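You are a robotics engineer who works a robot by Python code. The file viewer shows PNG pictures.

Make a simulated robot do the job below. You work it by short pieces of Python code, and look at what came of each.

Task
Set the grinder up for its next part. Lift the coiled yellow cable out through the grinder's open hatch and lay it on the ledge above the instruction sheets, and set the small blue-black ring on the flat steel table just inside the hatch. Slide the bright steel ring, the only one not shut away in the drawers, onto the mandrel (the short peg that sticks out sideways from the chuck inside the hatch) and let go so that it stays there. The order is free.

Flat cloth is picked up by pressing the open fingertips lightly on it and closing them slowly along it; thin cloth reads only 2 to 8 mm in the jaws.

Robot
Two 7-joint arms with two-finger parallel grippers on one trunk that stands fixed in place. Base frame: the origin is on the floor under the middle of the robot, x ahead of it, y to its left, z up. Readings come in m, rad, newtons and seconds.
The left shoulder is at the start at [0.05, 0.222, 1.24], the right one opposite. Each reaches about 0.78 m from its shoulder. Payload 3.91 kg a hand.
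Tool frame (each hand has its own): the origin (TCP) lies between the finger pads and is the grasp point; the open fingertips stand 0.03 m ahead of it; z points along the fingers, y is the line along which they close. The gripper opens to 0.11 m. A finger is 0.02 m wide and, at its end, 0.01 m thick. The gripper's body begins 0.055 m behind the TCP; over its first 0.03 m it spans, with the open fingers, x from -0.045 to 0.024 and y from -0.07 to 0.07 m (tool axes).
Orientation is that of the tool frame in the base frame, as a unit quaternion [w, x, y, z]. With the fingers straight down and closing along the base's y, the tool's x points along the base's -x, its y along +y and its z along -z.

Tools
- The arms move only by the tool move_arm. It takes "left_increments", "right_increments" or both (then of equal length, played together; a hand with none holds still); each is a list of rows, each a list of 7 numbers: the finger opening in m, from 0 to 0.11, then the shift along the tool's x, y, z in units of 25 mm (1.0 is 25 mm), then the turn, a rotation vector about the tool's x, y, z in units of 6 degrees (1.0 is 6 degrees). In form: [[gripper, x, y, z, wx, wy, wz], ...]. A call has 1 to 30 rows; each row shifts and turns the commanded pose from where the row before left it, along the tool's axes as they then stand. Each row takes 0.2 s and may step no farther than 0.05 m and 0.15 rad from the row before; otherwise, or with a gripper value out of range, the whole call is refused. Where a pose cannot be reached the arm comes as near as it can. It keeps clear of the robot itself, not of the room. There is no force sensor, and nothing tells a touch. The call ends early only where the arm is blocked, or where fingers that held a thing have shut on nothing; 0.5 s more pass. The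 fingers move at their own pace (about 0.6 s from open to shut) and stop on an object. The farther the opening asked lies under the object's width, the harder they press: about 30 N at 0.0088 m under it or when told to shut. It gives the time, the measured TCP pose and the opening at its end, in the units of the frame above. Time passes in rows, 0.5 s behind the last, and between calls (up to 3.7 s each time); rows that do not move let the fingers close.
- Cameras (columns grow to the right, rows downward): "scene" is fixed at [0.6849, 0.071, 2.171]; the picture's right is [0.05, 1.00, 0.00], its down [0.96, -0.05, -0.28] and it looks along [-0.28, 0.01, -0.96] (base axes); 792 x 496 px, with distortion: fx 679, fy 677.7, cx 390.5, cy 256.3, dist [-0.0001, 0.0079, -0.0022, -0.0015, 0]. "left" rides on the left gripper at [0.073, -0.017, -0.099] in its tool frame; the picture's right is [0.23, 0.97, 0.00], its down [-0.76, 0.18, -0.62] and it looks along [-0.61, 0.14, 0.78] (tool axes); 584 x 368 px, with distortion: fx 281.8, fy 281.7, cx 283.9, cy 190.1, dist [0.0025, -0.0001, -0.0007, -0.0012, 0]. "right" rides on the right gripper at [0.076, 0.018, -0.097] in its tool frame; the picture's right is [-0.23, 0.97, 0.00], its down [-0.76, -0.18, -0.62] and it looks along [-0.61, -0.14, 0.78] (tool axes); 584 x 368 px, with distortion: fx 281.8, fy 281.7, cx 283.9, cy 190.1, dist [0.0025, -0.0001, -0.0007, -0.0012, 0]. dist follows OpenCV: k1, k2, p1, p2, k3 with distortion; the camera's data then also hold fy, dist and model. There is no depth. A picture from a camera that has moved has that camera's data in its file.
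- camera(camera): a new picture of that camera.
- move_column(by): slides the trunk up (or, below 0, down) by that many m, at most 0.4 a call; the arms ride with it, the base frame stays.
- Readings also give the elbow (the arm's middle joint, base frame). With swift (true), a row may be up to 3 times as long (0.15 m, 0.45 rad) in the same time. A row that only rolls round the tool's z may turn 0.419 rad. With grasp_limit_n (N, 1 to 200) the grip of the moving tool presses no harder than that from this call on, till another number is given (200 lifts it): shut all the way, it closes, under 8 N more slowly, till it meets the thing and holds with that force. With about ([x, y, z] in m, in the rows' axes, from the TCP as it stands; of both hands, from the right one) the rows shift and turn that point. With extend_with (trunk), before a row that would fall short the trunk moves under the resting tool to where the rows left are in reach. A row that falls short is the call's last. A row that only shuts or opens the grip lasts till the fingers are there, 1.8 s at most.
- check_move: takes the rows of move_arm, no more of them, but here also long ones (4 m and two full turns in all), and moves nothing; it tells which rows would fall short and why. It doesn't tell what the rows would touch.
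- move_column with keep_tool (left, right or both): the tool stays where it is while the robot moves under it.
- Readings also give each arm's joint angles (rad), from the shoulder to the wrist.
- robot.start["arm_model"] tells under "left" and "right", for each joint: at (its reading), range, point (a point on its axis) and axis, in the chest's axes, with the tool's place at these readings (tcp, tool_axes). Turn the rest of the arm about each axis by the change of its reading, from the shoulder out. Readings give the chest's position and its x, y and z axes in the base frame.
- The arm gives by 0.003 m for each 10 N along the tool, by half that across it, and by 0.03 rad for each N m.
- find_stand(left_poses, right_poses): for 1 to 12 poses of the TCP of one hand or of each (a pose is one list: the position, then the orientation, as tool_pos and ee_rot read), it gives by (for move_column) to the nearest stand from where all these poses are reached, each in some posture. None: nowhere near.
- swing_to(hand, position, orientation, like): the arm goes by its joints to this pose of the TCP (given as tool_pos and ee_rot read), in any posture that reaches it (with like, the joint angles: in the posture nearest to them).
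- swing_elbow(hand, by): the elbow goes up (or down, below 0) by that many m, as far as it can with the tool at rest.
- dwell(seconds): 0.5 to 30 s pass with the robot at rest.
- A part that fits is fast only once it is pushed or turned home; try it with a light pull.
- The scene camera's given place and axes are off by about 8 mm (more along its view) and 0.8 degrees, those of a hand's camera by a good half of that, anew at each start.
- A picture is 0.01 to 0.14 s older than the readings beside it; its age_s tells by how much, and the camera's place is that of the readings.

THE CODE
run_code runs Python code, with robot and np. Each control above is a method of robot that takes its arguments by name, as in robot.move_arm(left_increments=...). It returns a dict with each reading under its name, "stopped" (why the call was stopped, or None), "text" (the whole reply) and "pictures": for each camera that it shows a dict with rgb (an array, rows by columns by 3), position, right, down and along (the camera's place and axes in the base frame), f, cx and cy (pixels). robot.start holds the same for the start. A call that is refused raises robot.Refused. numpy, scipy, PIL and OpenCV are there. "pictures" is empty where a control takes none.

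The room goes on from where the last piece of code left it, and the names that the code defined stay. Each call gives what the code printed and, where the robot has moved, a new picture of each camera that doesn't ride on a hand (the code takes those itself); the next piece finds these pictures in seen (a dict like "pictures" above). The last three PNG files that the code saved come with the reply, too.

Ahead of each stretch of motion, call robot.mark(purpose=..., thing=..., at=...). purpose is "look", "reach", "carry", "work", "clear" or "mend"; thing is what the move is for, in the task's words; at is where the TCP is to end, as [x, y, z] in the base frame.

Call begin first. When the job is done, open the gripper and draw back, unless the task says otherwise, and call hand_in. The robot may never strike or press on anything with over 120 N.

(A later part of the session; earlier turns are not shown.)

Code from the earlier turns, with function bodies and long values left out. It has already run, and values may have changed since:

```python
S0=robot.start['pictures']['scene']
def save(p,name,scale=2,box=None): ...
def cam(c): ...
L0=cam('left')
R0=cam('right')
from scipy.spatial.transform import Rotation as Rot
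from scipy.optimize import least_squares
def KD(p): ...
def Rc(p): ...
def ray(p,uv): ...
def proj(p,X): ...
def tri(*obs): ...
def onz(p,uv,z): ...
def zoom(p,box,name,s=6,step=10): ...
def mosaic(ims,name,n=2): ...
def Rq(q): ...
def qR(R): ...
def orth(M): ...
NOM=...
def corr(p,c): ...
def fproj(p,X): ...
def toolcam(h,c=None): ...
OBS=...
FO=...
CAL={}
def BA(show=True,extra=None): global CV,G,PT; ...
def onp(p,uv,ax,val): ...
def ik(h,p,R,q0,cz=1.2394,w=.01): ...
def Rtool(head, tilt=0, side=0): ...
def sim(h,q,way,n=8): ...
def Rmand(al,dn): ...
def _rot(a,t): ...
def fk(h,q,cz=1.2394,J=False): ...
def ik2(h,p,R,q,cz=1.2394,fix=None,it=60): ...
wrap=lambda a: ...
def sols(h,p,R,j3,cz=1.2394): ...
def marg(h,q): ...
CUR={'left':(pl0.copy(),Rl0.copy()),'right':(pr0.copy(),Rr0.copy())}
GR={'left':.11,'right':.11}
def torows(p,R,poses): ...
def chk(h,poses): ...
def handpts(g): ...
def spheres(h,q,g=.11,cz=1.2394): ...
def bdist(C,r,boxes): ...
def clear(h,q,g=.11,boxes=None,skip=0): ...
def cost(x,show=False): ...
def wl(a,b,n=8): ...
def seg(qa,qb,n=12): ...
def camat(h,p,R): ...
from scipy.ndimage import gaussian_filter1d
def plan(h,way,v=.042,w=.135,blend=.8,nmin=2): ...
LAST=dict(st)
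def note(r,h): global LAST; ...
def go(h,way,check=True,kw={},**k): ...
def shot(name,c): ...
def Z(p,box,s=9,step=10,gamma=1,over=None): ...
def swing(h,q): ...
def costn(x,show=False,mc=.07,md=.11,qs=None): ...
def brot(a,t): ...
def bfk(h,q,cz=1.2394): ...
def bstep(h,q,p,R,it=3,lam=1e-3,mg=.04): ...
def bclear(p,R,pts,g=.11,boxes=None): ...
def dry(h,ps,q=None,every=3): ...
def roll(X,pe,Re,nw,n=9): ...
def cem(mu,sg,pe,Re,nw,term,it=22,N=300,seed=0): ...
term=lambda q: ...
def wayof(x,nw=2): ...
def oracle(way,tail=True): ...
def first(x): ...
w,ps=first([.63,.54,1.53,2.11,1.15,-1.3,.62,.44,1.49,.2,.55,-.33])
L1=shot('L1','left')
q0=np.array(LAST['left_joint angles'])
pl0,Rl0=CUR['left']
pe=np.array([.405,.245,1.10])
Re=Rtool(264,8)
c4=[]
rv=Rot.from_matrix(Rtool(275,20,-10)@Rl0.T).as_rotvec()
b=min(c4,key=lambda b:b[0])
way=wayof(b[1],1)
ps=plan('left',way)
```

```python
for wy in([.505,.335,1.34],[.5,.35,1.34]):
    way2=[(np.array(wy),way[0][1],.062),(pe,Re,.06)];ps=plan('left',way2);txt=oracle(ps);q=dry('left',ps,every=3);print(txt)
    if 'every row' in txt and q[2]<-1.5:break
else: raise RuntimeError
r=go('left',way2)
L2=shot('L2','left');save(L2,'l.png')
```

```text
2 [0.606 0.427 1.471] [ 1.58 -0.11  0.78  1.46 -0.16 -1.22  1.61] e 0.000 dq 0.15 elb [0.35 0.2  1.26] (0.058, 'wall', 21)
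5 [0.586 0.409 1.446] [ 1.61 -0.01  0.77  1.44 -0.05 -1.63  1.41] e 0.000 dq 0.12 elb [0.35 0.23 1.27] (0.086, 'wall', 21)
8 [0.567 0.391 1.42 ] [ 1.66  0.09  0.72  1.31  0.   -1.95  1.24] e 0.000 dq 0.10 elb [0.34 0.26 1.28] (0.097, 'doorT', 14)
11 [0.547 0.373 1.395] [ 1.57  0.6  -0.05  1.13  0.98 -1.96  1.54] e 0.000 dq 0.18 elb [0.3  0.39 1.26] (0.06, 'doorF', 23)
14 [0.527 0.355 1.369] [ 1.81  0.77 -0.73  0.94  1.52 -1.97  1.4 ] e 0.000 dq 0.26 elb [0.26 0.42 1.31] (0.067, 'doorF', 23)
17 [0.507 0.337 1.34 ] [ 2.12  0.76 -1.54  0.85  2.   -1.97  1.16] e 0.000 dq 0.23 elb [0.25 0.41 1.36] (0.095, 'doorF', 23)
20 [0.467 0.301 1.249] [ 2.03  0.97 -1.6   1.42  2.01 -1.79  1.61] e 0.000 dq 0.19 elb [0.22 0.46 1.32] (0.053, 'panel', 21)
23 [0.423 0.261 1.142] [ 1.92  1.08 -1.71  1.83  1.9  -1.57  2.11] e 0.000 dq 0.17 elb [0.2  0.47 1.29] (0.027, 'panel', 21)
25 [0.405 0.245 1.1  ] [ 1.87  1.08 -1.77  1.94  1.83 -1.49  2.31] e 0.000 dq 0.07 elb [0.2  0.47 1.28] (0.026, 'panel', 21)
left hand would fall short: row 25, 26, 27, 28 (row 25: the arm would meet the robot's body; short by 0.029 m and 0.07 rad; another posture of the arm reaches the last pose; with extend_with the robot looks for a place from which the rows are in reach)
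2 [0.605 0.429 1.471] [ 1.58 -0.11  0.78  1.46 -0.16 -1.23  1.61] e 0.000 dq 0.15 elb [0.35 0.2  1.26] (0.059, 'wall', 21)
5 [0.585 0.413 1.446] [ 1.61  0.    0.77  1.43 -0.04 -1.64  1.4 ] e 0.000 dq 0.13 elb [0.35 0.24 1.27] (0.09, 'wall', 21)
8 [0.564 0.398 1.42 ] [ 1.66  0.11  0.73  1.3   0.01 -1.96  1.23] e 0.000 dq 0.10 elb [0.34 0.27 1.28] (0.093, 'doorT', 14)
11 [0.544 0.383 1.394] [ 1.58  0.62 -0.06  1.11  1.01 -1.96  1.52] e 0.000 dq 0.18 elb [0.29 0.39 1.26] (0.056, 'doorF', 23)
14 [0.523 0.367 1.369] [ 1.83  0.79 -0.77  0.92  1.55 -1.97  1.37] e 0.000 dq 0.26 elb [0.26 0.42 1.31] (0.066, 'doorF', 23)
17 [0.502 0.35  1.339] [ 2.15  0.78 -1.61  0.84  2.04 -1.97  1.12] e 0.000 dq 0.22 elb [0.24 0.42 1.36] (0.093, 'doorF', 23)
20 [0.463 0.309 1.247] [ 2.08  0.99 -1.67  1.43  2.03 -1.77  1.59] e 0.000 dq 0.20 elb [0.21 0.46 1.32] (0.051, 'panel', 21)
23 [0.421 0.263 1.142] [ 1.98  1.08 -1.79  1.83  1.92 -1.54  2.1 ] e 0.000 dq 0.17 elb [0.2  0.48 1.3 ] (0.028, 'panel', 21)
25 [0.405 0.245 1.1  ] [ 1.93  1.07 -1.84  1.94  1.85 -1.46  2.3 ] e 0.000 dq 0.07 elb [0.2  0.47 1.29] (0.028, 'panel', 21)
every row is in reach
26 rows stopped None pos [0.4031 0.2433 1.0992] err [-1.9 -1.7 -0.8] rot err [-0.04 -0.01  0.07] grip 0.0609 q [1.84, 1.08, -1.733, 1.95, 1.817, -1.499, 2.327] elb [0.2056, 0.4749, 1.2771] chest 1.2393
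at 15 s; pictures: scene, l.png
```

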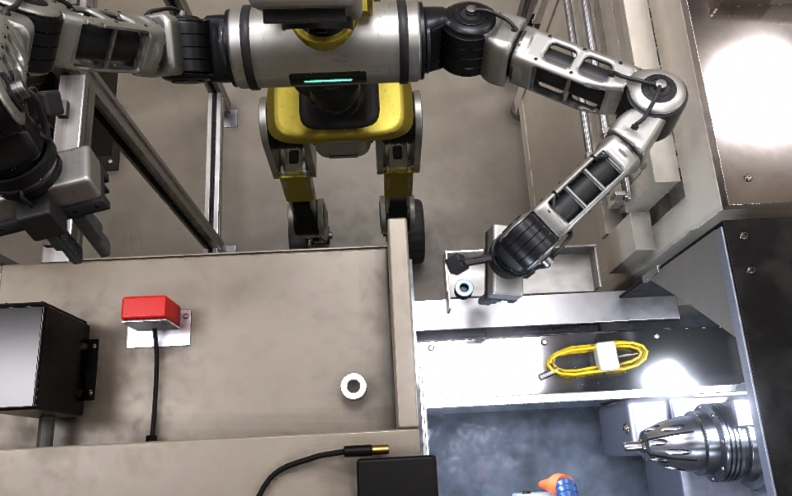

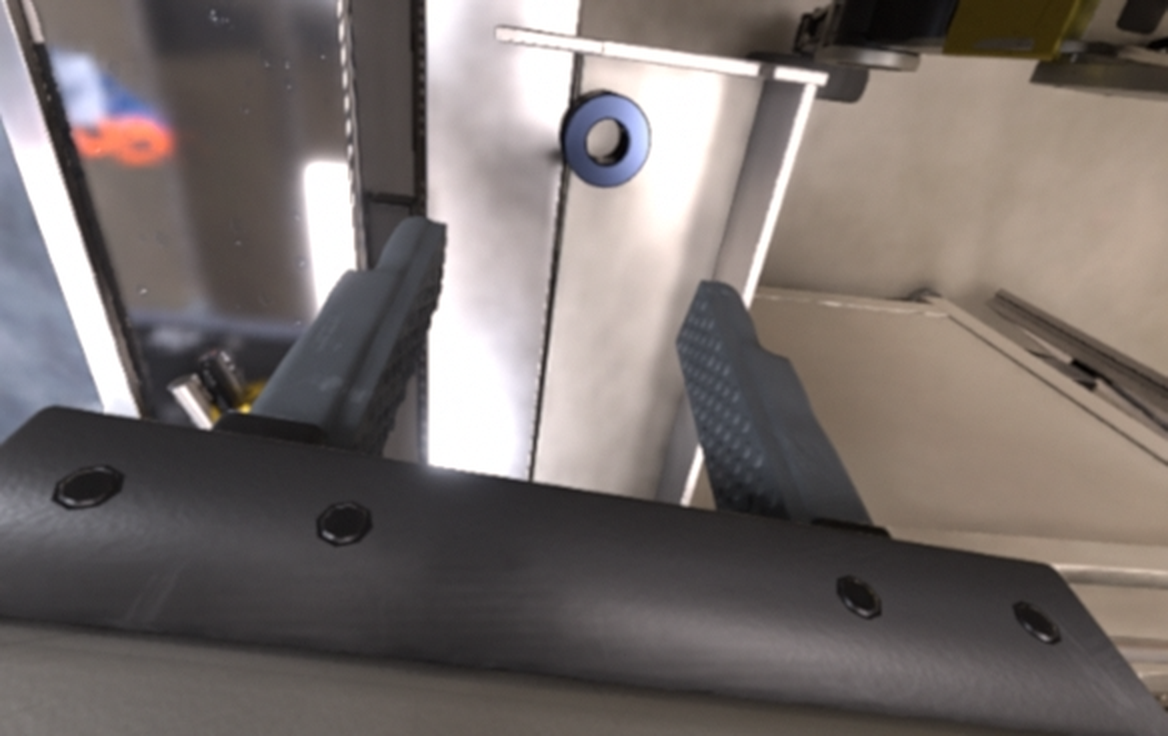

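```python
def circ(c,r,ax=2,n=24):
    t=np.linspace(0,2*np.pi,n,endpoint=False);a=np.eye(3)[ax] if np.isscalar(ax) else np.array(ax)
    u=np.cross(a,[.3,.5,.8]);u/=np.linalg.norm(u);v=np.cross(a,u);return np.array(c)+r*(np.cos(t)[:,None]*u+np.sin(t)[:,None]*v)
print(fproj(CV['L2'],PT['blue']),fproj(CV['L2'],PT['plug']))
mosaic([Z(L2,(265,32,340,107),10,over=fproj(CV['L2'],circ(PT['blue'],.017))),Z(L2,(240,0,420,60),4),Z(L2,(180,95,255,170),10),Z(L2,(320,125,395,200),10)],'m.png')
mosaic([Z(L2,(240,0,300,40),12),Z(L2,(370,15,430,55),12),Z(S0,(430,240,490,280),12),Z(L2,(70,170,130,220),12)],'m2.png')
```

```text
[301.4659  72.0536] [ 88.456  193.0863]
at 15 s; pictures: m.png, m2.png
```

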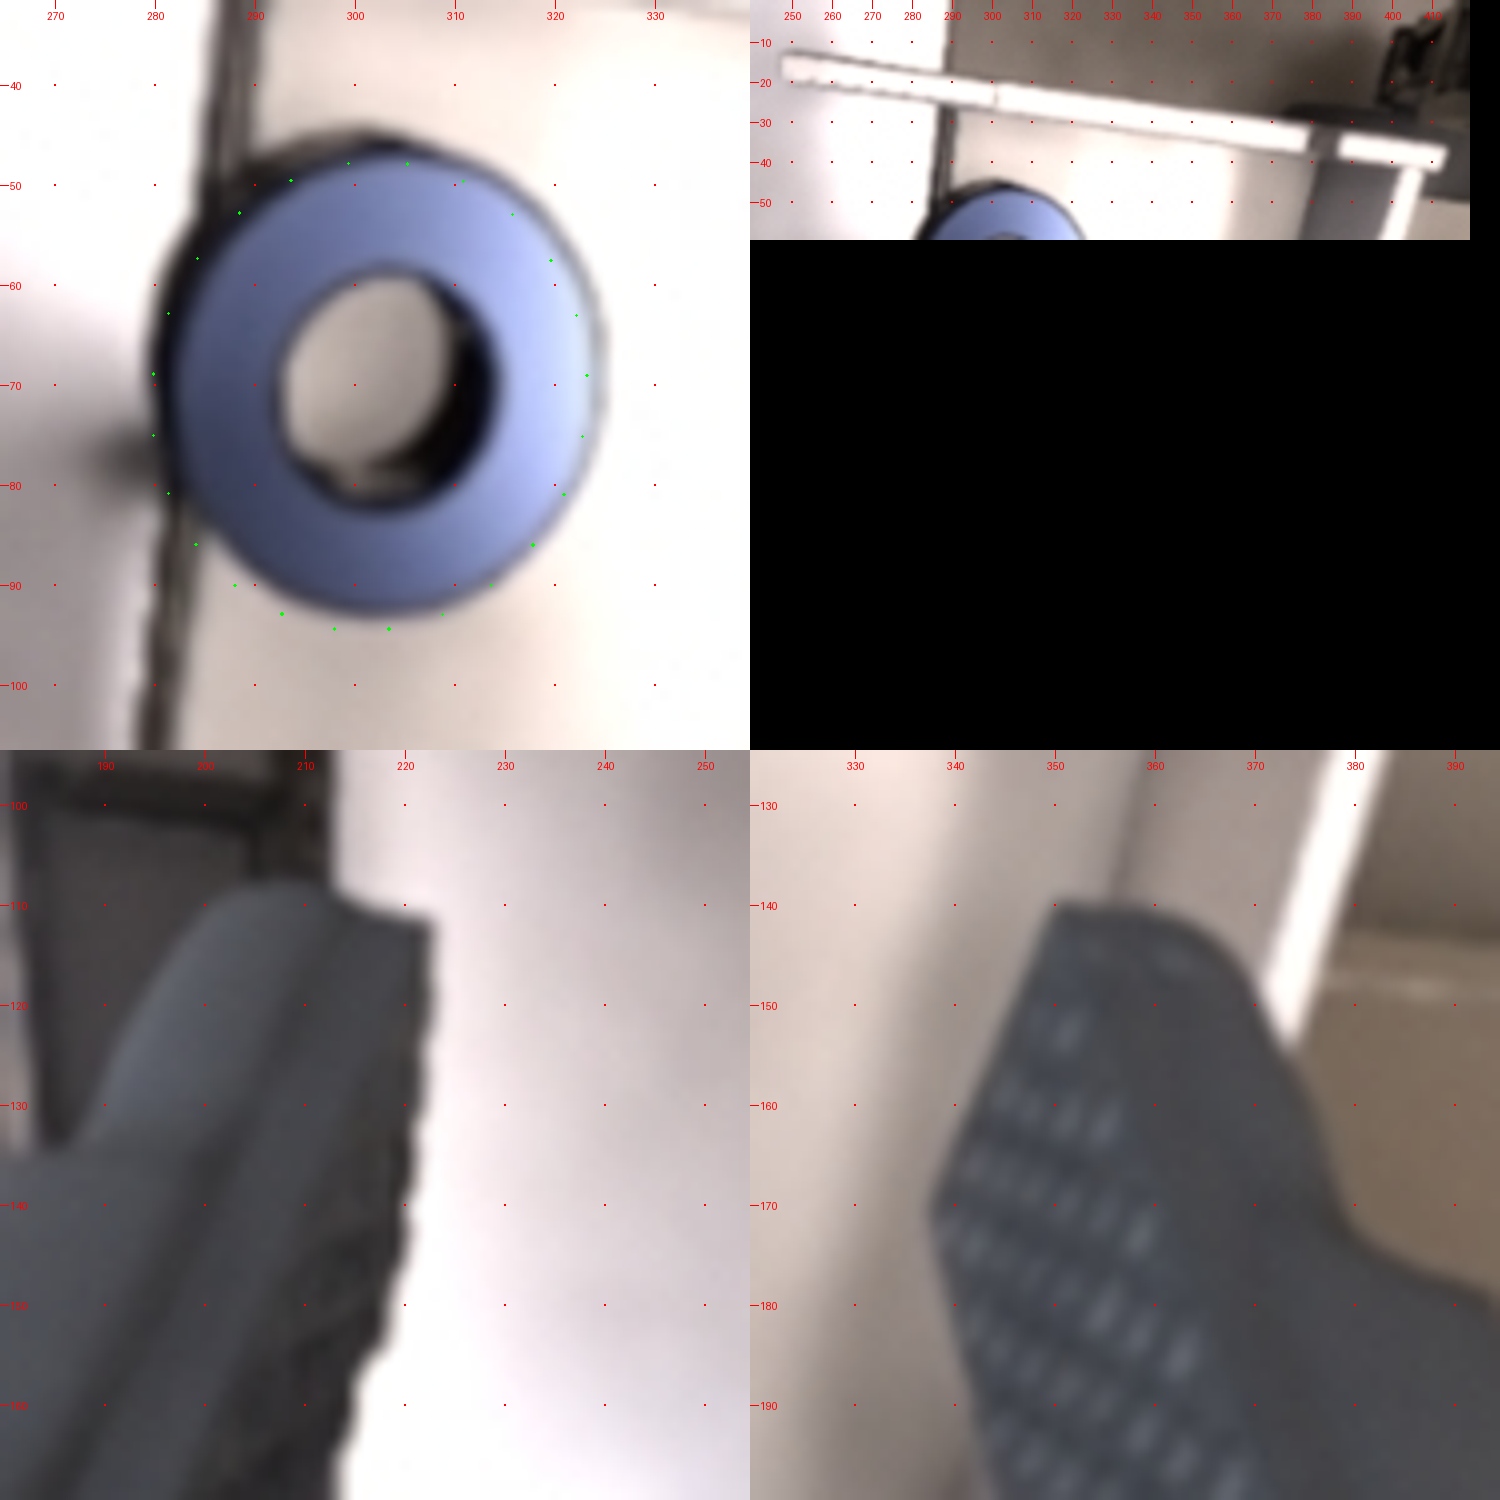

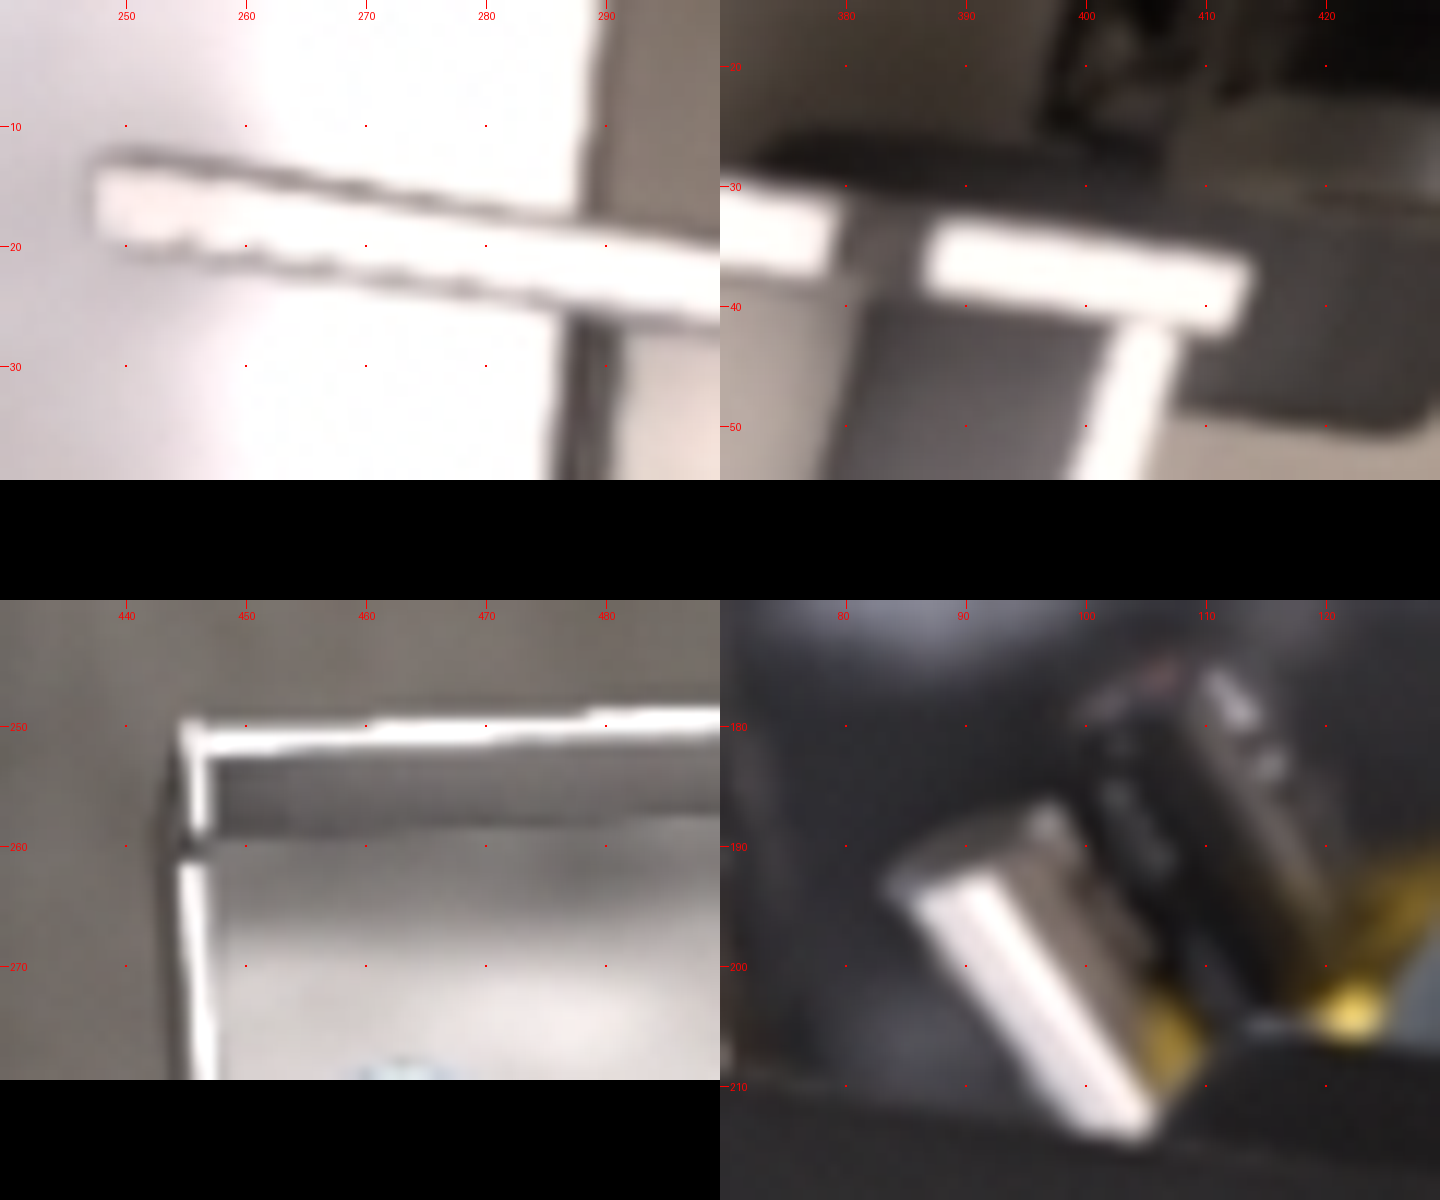

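```python
OBS['blue']['L2']=(303.1,70.6);OBS['plug']['L2']=(90.5,190.5)
OBS['trayNL']={'S0':(445.5,249.7),'L2':(412.8,39.3)}
OBS['finfar']={'S0':(449,307.8),'L2':(247.3,16.3),'R0':(381,47),'L0':(193,42.8)}
FO+=[('left',.0609,1,-1,(223,111.3)),('left',.0609,1,1,(350,139.5)),('left',.0609,-1,1,(337,170.5))]
BA()
b=PT['blue']
print('mirror plug',onp(CV['L2'],(105,177),0,PT['plug'][0]),onp(CV['L2'],(105,177),1,PT['plug'][1]))
ov=lambda v:fproj(CV[v],np.r_[circ(b,.017),circ(b,.0085,n=12),circ(b-[0,0,.02],.017),circ(b-[0,0,.02],.0085,n=12)])
mosaic([Z(L2,(265,32,340,107),10,over=ov('L2')),Z(S0,(445,270,482,307),20,over=ov('S0')),Z(R0,(378,0,415,37),20,over=ov('R0')),Z(L0,(196,0,233,37),20,over=ov('L0'))],'m.png')
```

```text
cost 18.09916138078313 {'scene': array([-0.005 , -0.0027,  0.003 ,  0.0042,  0.0031, -0.0001]), 'left': array([ 0.0005,  0.0024,  0.0048,  0.0003, -0.0054, -0.0007]), 'right': array([-0.0015,  0.0093,  0.0068,  0.002 ,  0.0064, -0.0013])} finger [0.0097 0.0012 0.0288] [0.0023 0.0026 0.0025 0.0027 0.0024 0.0021 0.0005 0.0014 0.0018 0.0028 0.003  0.0021 0.0004 0.0014 0.0018 0.0029 0.0023 0.0022 0.0001 0.0003 0.0022]
blue [0.3879 0.2177 0.9689] [0.0008 0.0009 0.0038] {'S0': [-0.5, -0.5], 'L0': [-0.1, -0.0], 'R0': [-0.3, -0.2], 'L2': [-0.3, 0.3]}
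screwL [0.4969 0.1499 0.976 ] [0.0012 0.0011 0.0042] {'S0': [0.0, 0.0], 'L0': [-0.0, -0.0]}
screwM [0.497  0.3509 0.9751] [0.0011 0.0014 0.004 ] {'S0': [-0.1, 0.1], 'L0': [0.0, 0.0], 'R0': [0.1, -0.0]}
plug [0.5598 0.3339 0.9884] [0.0011 0.0012 0.0031] {'S0': [-0.3, 0.2], 'L0': [0.1, 0.0], 'R0': [-0.4, -0.4], 'L2': [-0.0, 0.3]}
screwB [0.6531 0.4756 0.9713] [0.0015 0.0019 0.0042] {'S0': [0.1, 0.1], 'L0': [-0.4, -0.3], 'R0': [0.2, -0.0]}
mtip [0.6817 0.442  1.0493] [0.0015 0.0017 0.004 ] {'S0': [-0.1, 0.0], 'L0': [0.2, 0.1]}
trayNR [0.3228 0.466  0.9792] [0.0012 0.0021 0.0061] {'S0': [0.1, 0.0], 'L0': [-0.1, -0.0]}
trayFR [0.4003 0.4679 0.9706] [0.0012 0.0021 0.0055] {'S0': [0.3, 0.0], 'L0': [-0.3, -0.2]}
tapeC [0.53   0.4545 0.9942] [0.0012 0.0017 0.004 ] {'S0': [-0.0, -0.2], 'L0': [0.3, 0.1], 'R0': [-0.2, 0.2]}
wallL [0.399  0.0795 1.3867] [0.0007 0.0006 0.0025] {'S0': [0.4, -0.1], 'R0': [-0.2, 0.1]}
wallR [0.3996 0.1012 1.3864] [0.0007 0.0007 0.0025] {'S0': [-0.9, 0.3], 'R0': [0.4, -0.1]}
ledgeC [0.3984 0.078  1.2756] [0.0007 0.0006 0.0028] {'S0': [0.2, -0.0], 'R0': [-0.1, 0.0]}
steel [0.5901 0.0256 1.2937] [0.0009 0.001  0.0025] {'S0': [-0.1, 0.1], 'R1': [0.1, -0.0]}
plateC [ 0.4762 -0.1875  1.2786] [0.001  0.0008 0.0024] {'S0': [0.0, -0.0], 'R1': [-0.0, 0.0]}
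bs1 [ 0.5191 -0.3126  1.2793] [0.0013 0.0011 0.0027] {'S0': [0.0, -0.0], 'R1': [-0.0, 0.0]}
bs2 [ 0.5793 -0.3128  1.2792] [0.0014 0.0011 0.0026] {'S0': [0.2, -0.0], 'R1': [-0.2, 0.1]}
bc1 [ 0.5099 -0.308   1.2767] [0.0012 0.0011 0.0027] {'S0': [0.1, -0.0], 'R1': [-0.1, 0.0]}
bc2 [ 0.5893 -0.308   1.278 ] [0.0014 0.0011 0.0026] {'S0': [-0.2, 0.0], 'R1': [0.2, -0.1]}
trayNL [0.3291 0.1865 1.014 ] [0.0037 0.0008 0.0088] {'S0': [0.4, -0.4], 'L2': [-0.1, -0.2]}
finfar [0.4311 0.1866 0.9843] [0.0008 0.0008 0.0042] {'S0': [-0.1, 1.0], 'L2': [0.4, -0.3], 'R0': [1.4, 0.1], 'L0': [0.2, 0.1]}
mirror plug [0.5598 0.3334 0.9636] [0.5603 0.3339 0.9629]
at 15 s; pictures: m.png
```

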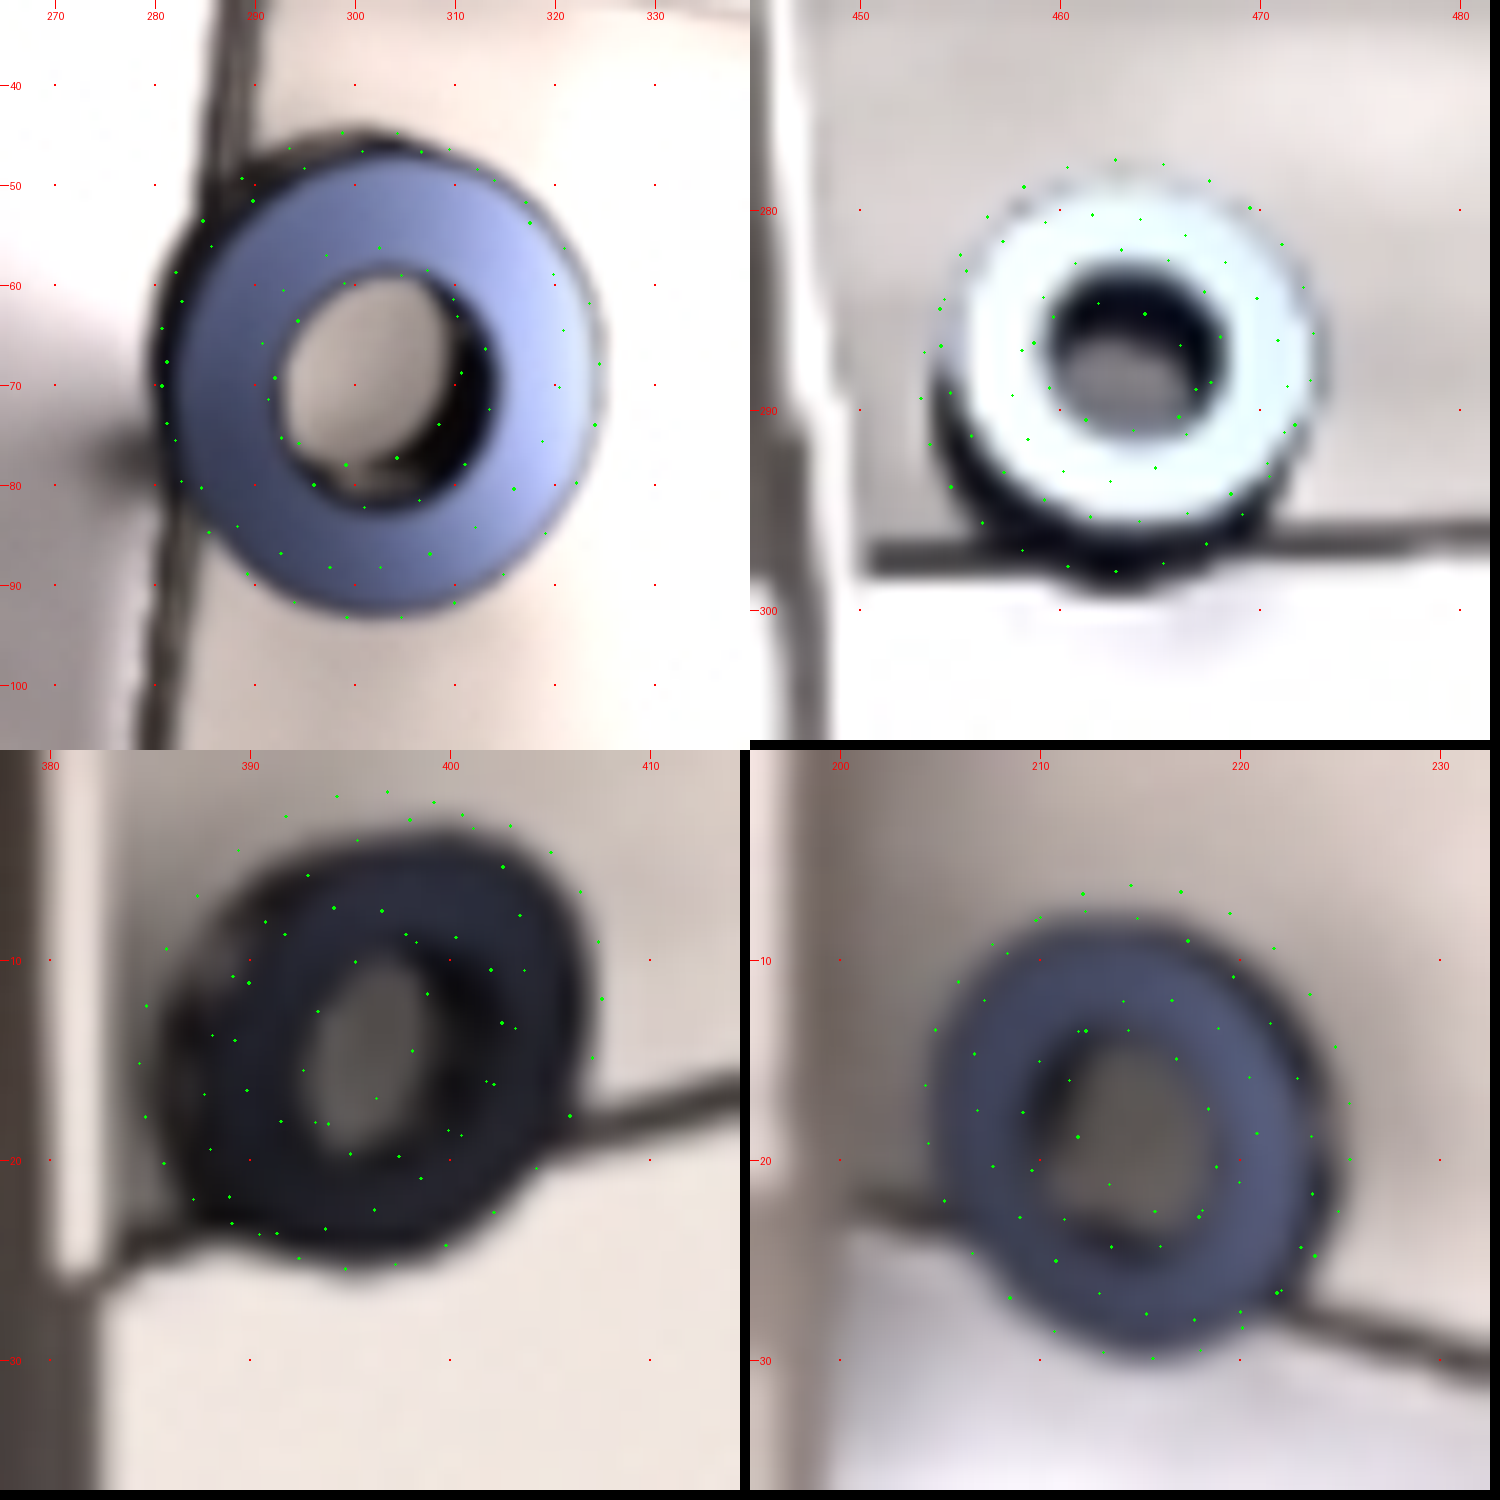

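```python
def toolof(p,h='left'):
    R=orth(Rc(p))@NOM[h][1].T;return np.array(p['position'])-R@NOM[h][0],R
print(toolof(L2)[0],toolof(L1)[0],toolof(L0)[0])
Rg=Rtool(266,8);tip=np.array([.388,.2177,.9585]);pg=tip-.029*Rg[:,2]
way=[(pg+[0,.003,.055],Rg,.058),(pg,Rg,.058)]
dry('left',plan('left',way,v=.03),every=2)
robot.mark(purpose='reach',thing='small blue-black ring',at=list(map(float,pg)))
r=go('left',way,v=.03)
L3=shot('L3','left');print(toolof(L3)[0])
Z(L3,(0,0,584,300),2,50,over=fproj(CV['L3'],np.r_[circ(b,.017),circ(b-[0,0,.02],.017)])).save('l.png')
Z(L3,(200,60,380,220),7,10,over=fproj(CV['L3'],np.r_[circ(b,.017),circ(b-[0,0,.02],.017)])).save('l2.png')
```

```text
[0.4032 0.2433 1.0997] [0.6182 0.4405 1.4914] [0.3552 0.3394 1.4512]
1 [0.397 0.235 1.071] [ 1.79  1.08 -1.77  1.99  1.76 -1.42  2.38] e 0.000 dq 0.05 elb [0.21 0.48 1.27] (0.025, 'panel', 21)
3 [0.389 0.224 1.019] [ 1.69  1.06 -1.83  2.03  1.65 -1.3   2.44] e 0.000 dq 0.06 elb [0.21 0.47 1.25] (0.009, 'tray', 7)
5 [0.388 0.222 0.987] [ 1.63  1.04 -1.86  2.01  1.58 -1.23  2.45] e 0.000 dq 0.02 elb [0.22 0.47 1.24] (-0.023, 'tray', 7)
6 rows stopped None pos [0.3888 0.2199 0.9903] err [ 0.5 -1.8  3.1] rot err [0.21 0.06 0.26] grip 0.058 q [1.648, 1.028, -1.88, 2.011, 1.59, -1.225, 2.464] elb [0.2181, 0.4664, 1.2467] chest 1.2396
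[0.3899 0.219  0.9896]
at 17 s; pictures: scene, l.png, l2.png
```

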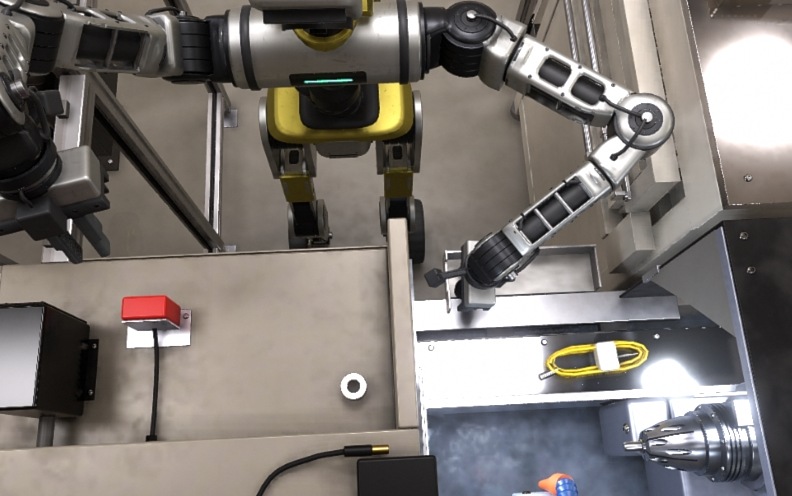

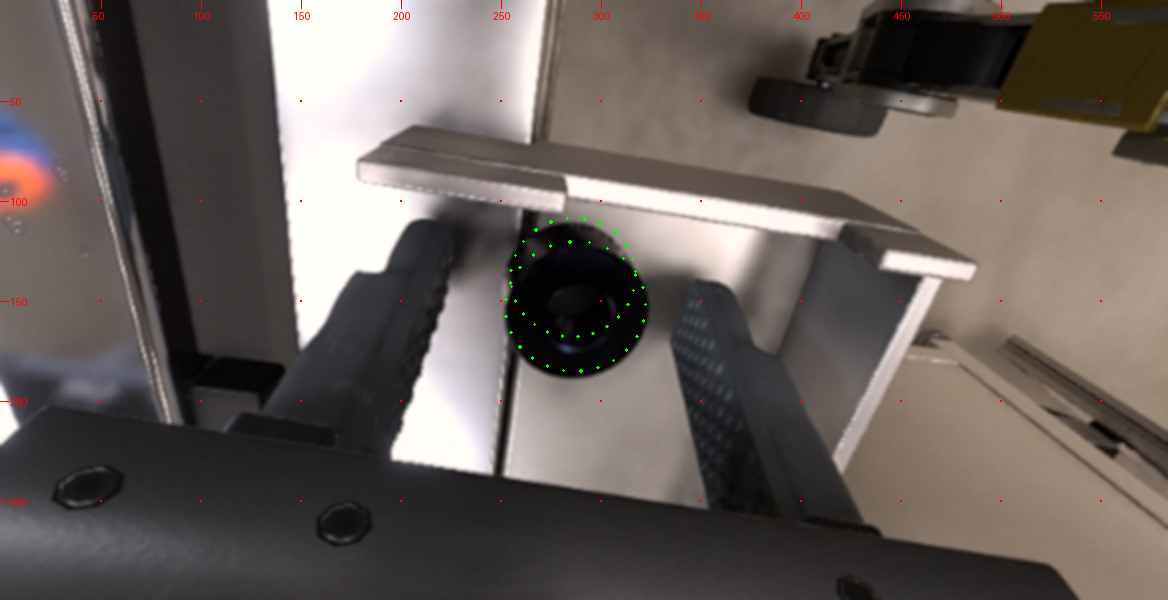

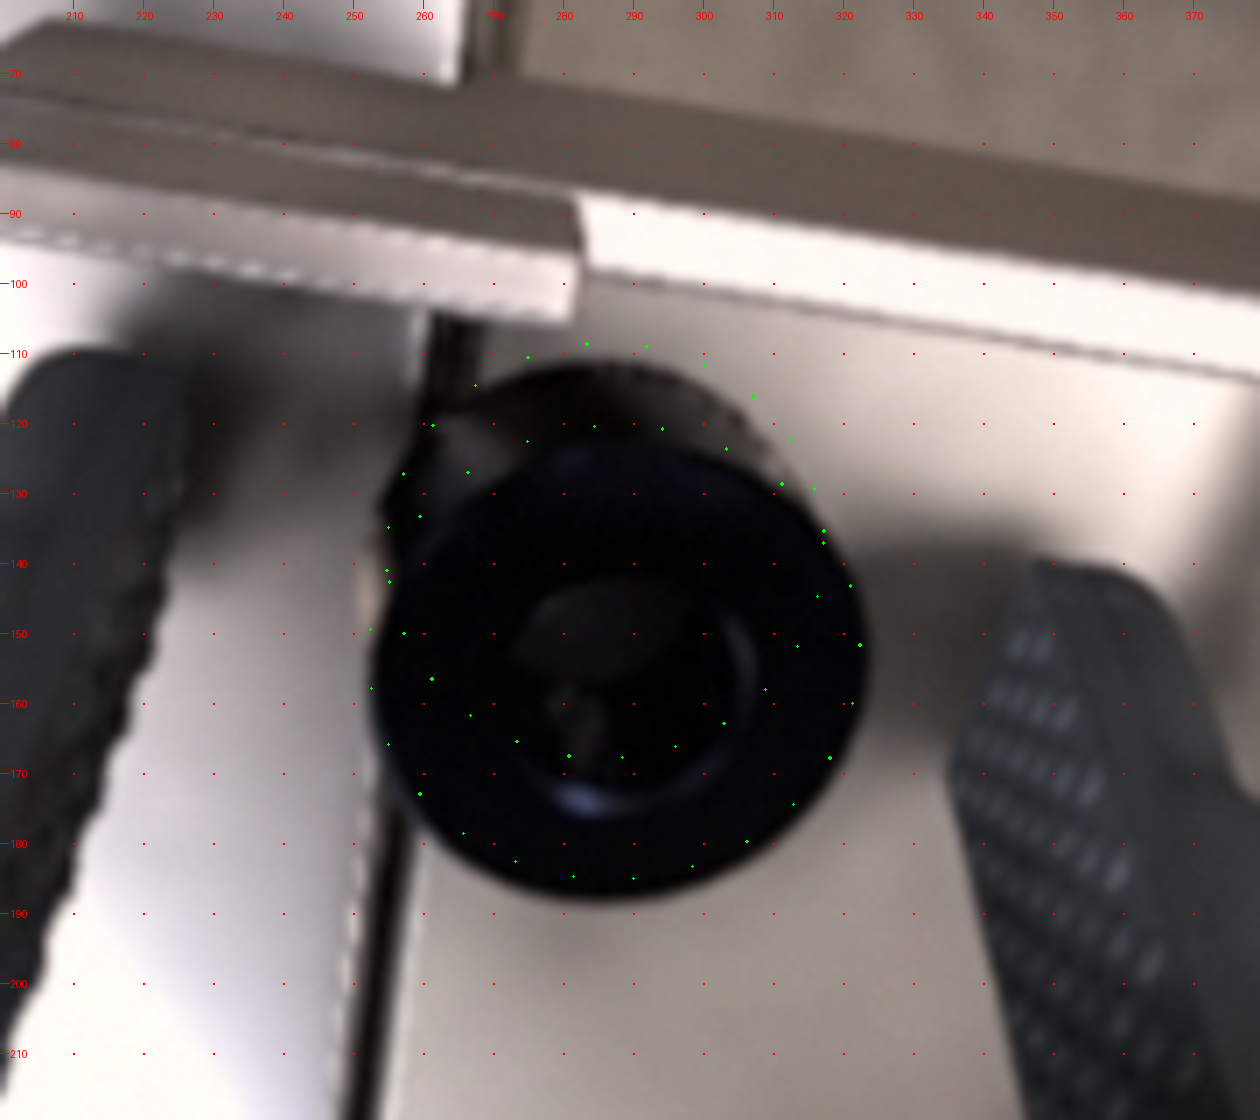

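```python
OBS['blue']['L3']=(287.5,156.8);OBS['finfar']['L3']=(178,84.5);OBS['trayNL']['L3']=(486,135)
BA(False);print(PT['blue'],PT['finfar'],PT['trayNL'],PT['screwL'],CAL['left'])
def grip(h,g,**kw):
    r=robot.move_arm(**{h+'_increments':[[g,0,0,0,0,0,0]]},**kw);GR[h]=g;note(r,h);return r
r=grip('left',0.0,grasp_limit_n=25)
zg=r['left_tool_pos'][2]
assert .028<r['left_grip_width']<.04
L4=shot('L4','left')
pp=np.array([.54,.235,pg[2]+.045])
robot.mark(purpose='carry',thing='small blue-black ring',at=[.54,.235,float(pg[2]+.026)])
r=go('left',[(pg+[.004,.004,.075],Rg,0),([.52,.235,pg[2]+.075],Rg,0),(pp,Rg,0)],v=.035)
L5=shot('L5','left');mosaic([Z(L4,(0,0,584,300),2,50,gamma=.7),Z(L5,(0,0,584,300),2,50,gamma=.7)],'l.png',1)
```

```text
[0.3882 0.217  0.9735] [0.4305 0.1867 0.9958] [0.3233 0.1862 1.0013] [0.4963 0.1493 0.9813] [ 0.0011  0.0024  0.0046 -0.0011 -0.009  -0.0019]
stopped None pos [0.3888 0.2198 0.9908] err [ 0.5 -1.9  3.6] rot err [ 0.21 -0.11  0.27] grip 0.0334 q [1.648, 1.03, -1.878, 2.012, 1.59, -1.225, 2.463] elb [0.2181, 0.4664, 1.2467] chest 1.2396
9 rows stopped stopped in row 9 (left hand): the held thing left the tool; the commanded pose is now the measured one pos [0.5407 0.2354 1.035 ] err [0.7 0.4 2.8] rot err [-0.02  0.3   0.08] grip 0.0001 q [1.655, 0.695, -1.778, 1.269, 1.806, -1.381, 2.044] elb [0.2941, 0.3949, 1.2581] chest 1.2407
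at 21 s; pictures: scene, l.png
```

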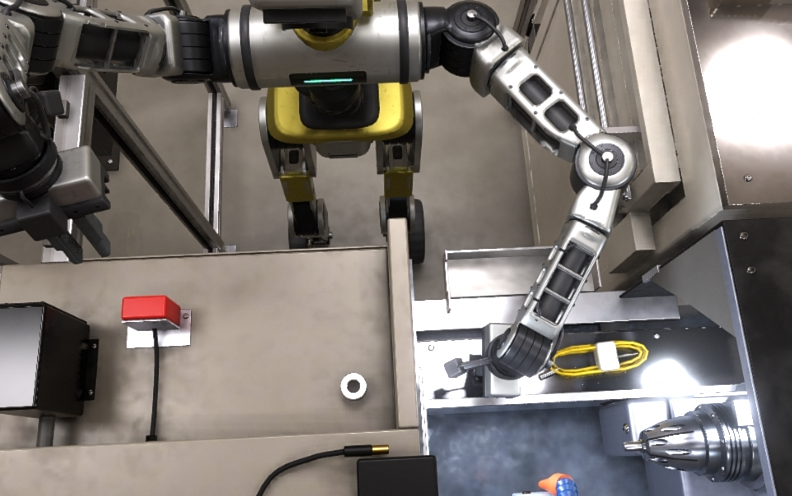

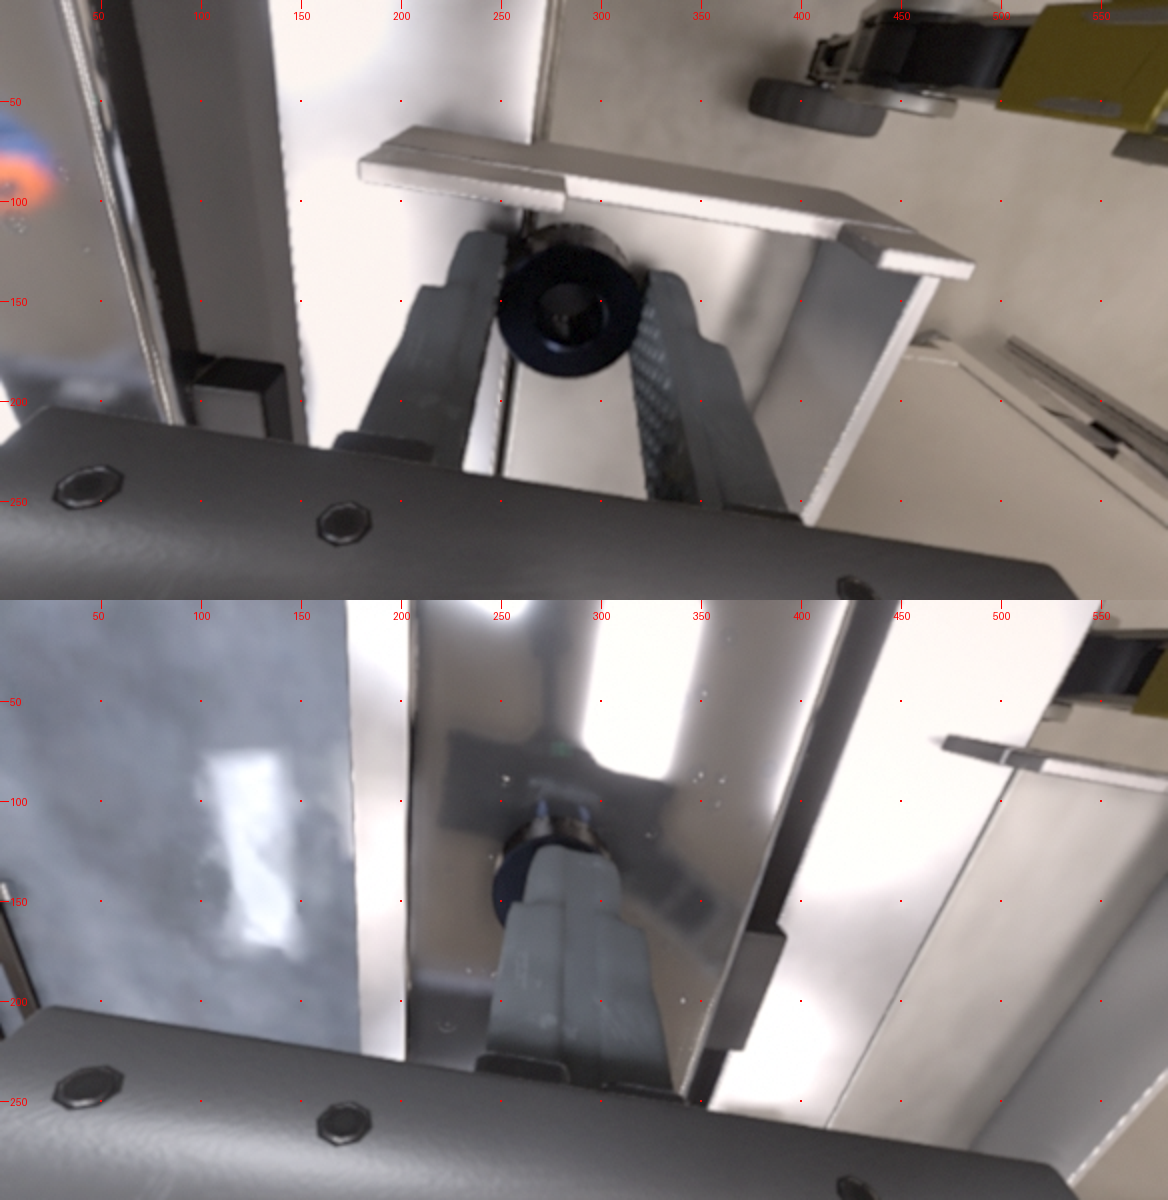

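```python
CUR['left']=(np.array(LAST['left_tool_pos']),Rq(LAST['left_ee_rot']))
S1=seen['scene']
from scipy.ndimage import map_coordinates
def edges(p,c,r0,r1,angs,sign=1,ch=None):
    a=np.asarray(p['rgb']).astype(float);a=a.mean(2) if ch is None else a[...,ch];out=[]
    for t in np.radians(angs):
        rr=np.arange(r0,r1,.1);d=np.array([np.cos(t),np.sin(t)]);P=np.array(c)+rr[:,None]*d
        v=map_coordinates(a,[P[:,1],P[:,0]],order=3);g=gaussian_filter1d(v,4,order=1)*sign;out.append(P[g.argmax()])
    return np.array(out)
E={'L2':(edges(L2,(303,70.5),19,27,np.arange(-60,130,8),ch=0),edges(L2,(303,70.5),19,29,np.r_[180:216:6,245:270:6],ch=0)),
'L3':(edges(L3,(287.5,156),29,40,np.r_[-15:125:8,165:185:8]),edges(L3,(285,140),24,34,np.r_[240:320:8])),
'L4':(edges(L4,(284,156),29,40,np.r_[45:125:6]),edges(L4,(282,140),24,34,np.r_[250:320:8]))}
def fitring(E,x0,views):
    def f(x):
        r=[]
        for v in views:
            for pts,z in zip(E[v],(x[2],x[2]-x[4])):
                for uv in pts: r.append((np.linalg.norm(onz(CV[v],uv,z)[:2]-x[:2])-x[3])*1e3)
        return r
    s=least_squares(f,x0,x_scale=.001,diff_step=1e-4);return s.x,np.std(s.fun)
for z in(.96,.965,.97,.975):
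    o=[]
    for v in('L2','L3'):
        P=np.array([onz(CV[v],uv,z)[:2] for uv in E[v][0]]);s=least_squares(lambda x:np.linalg.norm(P-x[:2],axis=1)-x[2],[.388,.217,.017],x_scale=.001);o.append(s.x)
    print(z,o)
print(fitring(E,[.388,.217,.97,.017,.02],['L2','L3']))
BA()
p4,R4=toolof(L4)
fing=np.array([[x,y,z] for y in(-.0179,.0179) for x in(-.0097,0,.0097) for z in(.0288,.02,.01,0)])
mosaic([Z(L4,(225,95,345,215),7,gamma=.55,over=fproj(toolcam('left'),fing)),Z(L5,(225,85,345,205),7,gamma=.6)],'l.png')
```

```text
0.96 [array([0.3867, 0.2187, 0.018 ]), array([0.3866, 0.2234, 0.0187])]
0.965 [array([0.3872, 0.218 , 0.0176]), array([0.3871, 0.2212, 0.018 ])]
0.97 [array([0.3878, 0.2174, 0.0172]), array([0.3877, 0.2189, 0.0173])]
0.975 [array([0.3883, 0.2167, 0.0169]), array([0.3882, 0.2167, 0.0166])]
(array([0.3886, 0.2168, 0.9738, 0.0172, 0.0148]), np.float64(0.33081943346656645))
cost 25.25542372682976 {'scene': array([-0.0038, -0.0002,  0.0032,  0.0075,  0.0017, -0.0003]), 'left': array([ 0.0011,  0.0024,  0.0046, -0.0011, -0.009 , -0.0019]), 'right': array([-0.0017,  0.0093,  0.0066,  0.0003,  0.0079, -0.0007])} finger [0.0097 0.0012 0.0285] [0.0022 0.0023 0.0024 0.0023 0.0022 0.0021 0.0005 0.0014 0.0018 0.0025 0.0028 0.0021 0.0004 0.0014 0.0018 0.0027 0.0022 0.0021 0.0001 0.0003 0.0022]
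blue [0.3882 0.217  0.9735] [0.0005 0.0008 0.0028] {'S0': [-0.3, -0.1], 'L0': [-0.0, -0.0], 'R0': [-0.2, -0.2], 'L2': [0.1, 0.1], 'L3': [-0.1, 0.1]}
screwL [0.4963 0.1493 0.9813] [0.001  0.0011 0.0039] {'S0': [0.1, 0.1], 'L0': [-0.1, -0.1]}
screwM [0.4962 0.349  0.9807] [0.001  0.0013 0.0036] {'S0': [-0.1, 0.1], 'L0': [-0.0, -0.0], 'R0': [0.1, -0.0]}
plug [0.5588 0.3325 0.9919] [0.001  0.0012 0.0029] {'S0': [-0.4, 0.4], 'L0': [0.3, -0.3], 'R0': [-0.7, -0.7], 'L2': [-0.2, 0.4]}
screwB [0.6513 0.4729 0.977 ] [0.0013 0.0017 0.0037] {'S0': [0.1, 0.1], 'L0': [-0.2, -0.2], 'R0': [0.1, 0.0]}
mtip [0.6801 0.4398 1.0536] [0.0013 0.0016 0.0038] {'S0': [-0.2, 0.0], 'L0': [0.2, 0.1]}
trayNR [0.3236 0.4626 0.9876] [0.0011 0.0018 0.0053] {'S0': [0.0, 0.0], 'L0': [-0.0, -0.0]}
trayFR [0.4003 0.4648 0.9778] [0.0011 0.0018 0.0048] {'S0': [0.3, 0.0], 'L0': [-0.3, -0.1]}
tapeC [0.5291 0.452  0.9995] [0.0011 0.0016 0.0035] {'S0': [-0.1, -0.2], 'L0': [0.4, 0.1], 'R0': [-0.1, 0.2]}
wallL [0.399  0.0795 1.3874] [0.0007 0.0006 0.0025] {'S0': [0.3, -0.1], 'R0': [-0.2, 0.1]}
wallR [0.3996 0.1012 1.3871] [0.0007 0.0007 0.0025] {'S0': [-0.9, 0.3], 'R0': [0.4, -0.1]}
ledgeC [0.3984 0.078  1.2773] [0.0007 0.0006 0.0028] {'S0': [0.2, -0.1], 'R0': [-0.1, 0.0]}
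steel [0.5898 0.0257 1.2949] [0.0009 0.001  0.0025] {'S0': [-0.1, 0.1], 'R1': [0.1, -0.1]}
plateC [ 0.476  -0.1873  1.2797] [0.0009 0.0008 0.0024] {'S0': [-0.0, 0.0], 'R1': [0.0, -0.0]}
bs1 [ 0.5189 -0.3121  1.2804] [0.0012 0.0011 0.0026] {'S0': [0.1, -0.0], 'R1': [-0.1, 0.0]}
bs2 [ 0.579  -0.3123  1.2802] [0.0014 0.0011 0.0026] {'S0': [0.2, -0.0], 'R1': [-0.2, 0.1]}
bc1 [ 0.5098 -0.3075  1.2778] [0.0012 0.0011 0.0026] {'S0': [0.1, -0.0], 'R1': [-0.1, 0.1]}
bc2 [ 0.589  -0.3075  1.279 ] [0.0014 0.0011 0.0026] {'S0': [-0.2, 0.0], 'R1': [0.2, -0.1]}
trayNL [0.3233 0.1862 1.0013] [0.0011 0.0007 0.0027] {'S0': [-0.2, -0.5], 'L2': [0.1, -0.4], 'L3': [-0.2, 0.2]}
finfar [0.4305 0.1867 0.9958] [0.0006 0.0007 0.0028] {'S0': [0.8, 0.1], 'L2': [0.0, -0.0], 'R0': [2.8, 0.6], 'L0': [-0.3, 0.6], 'L3': [0.3, -0.2]}
at 21 s; pictures: l.png
```

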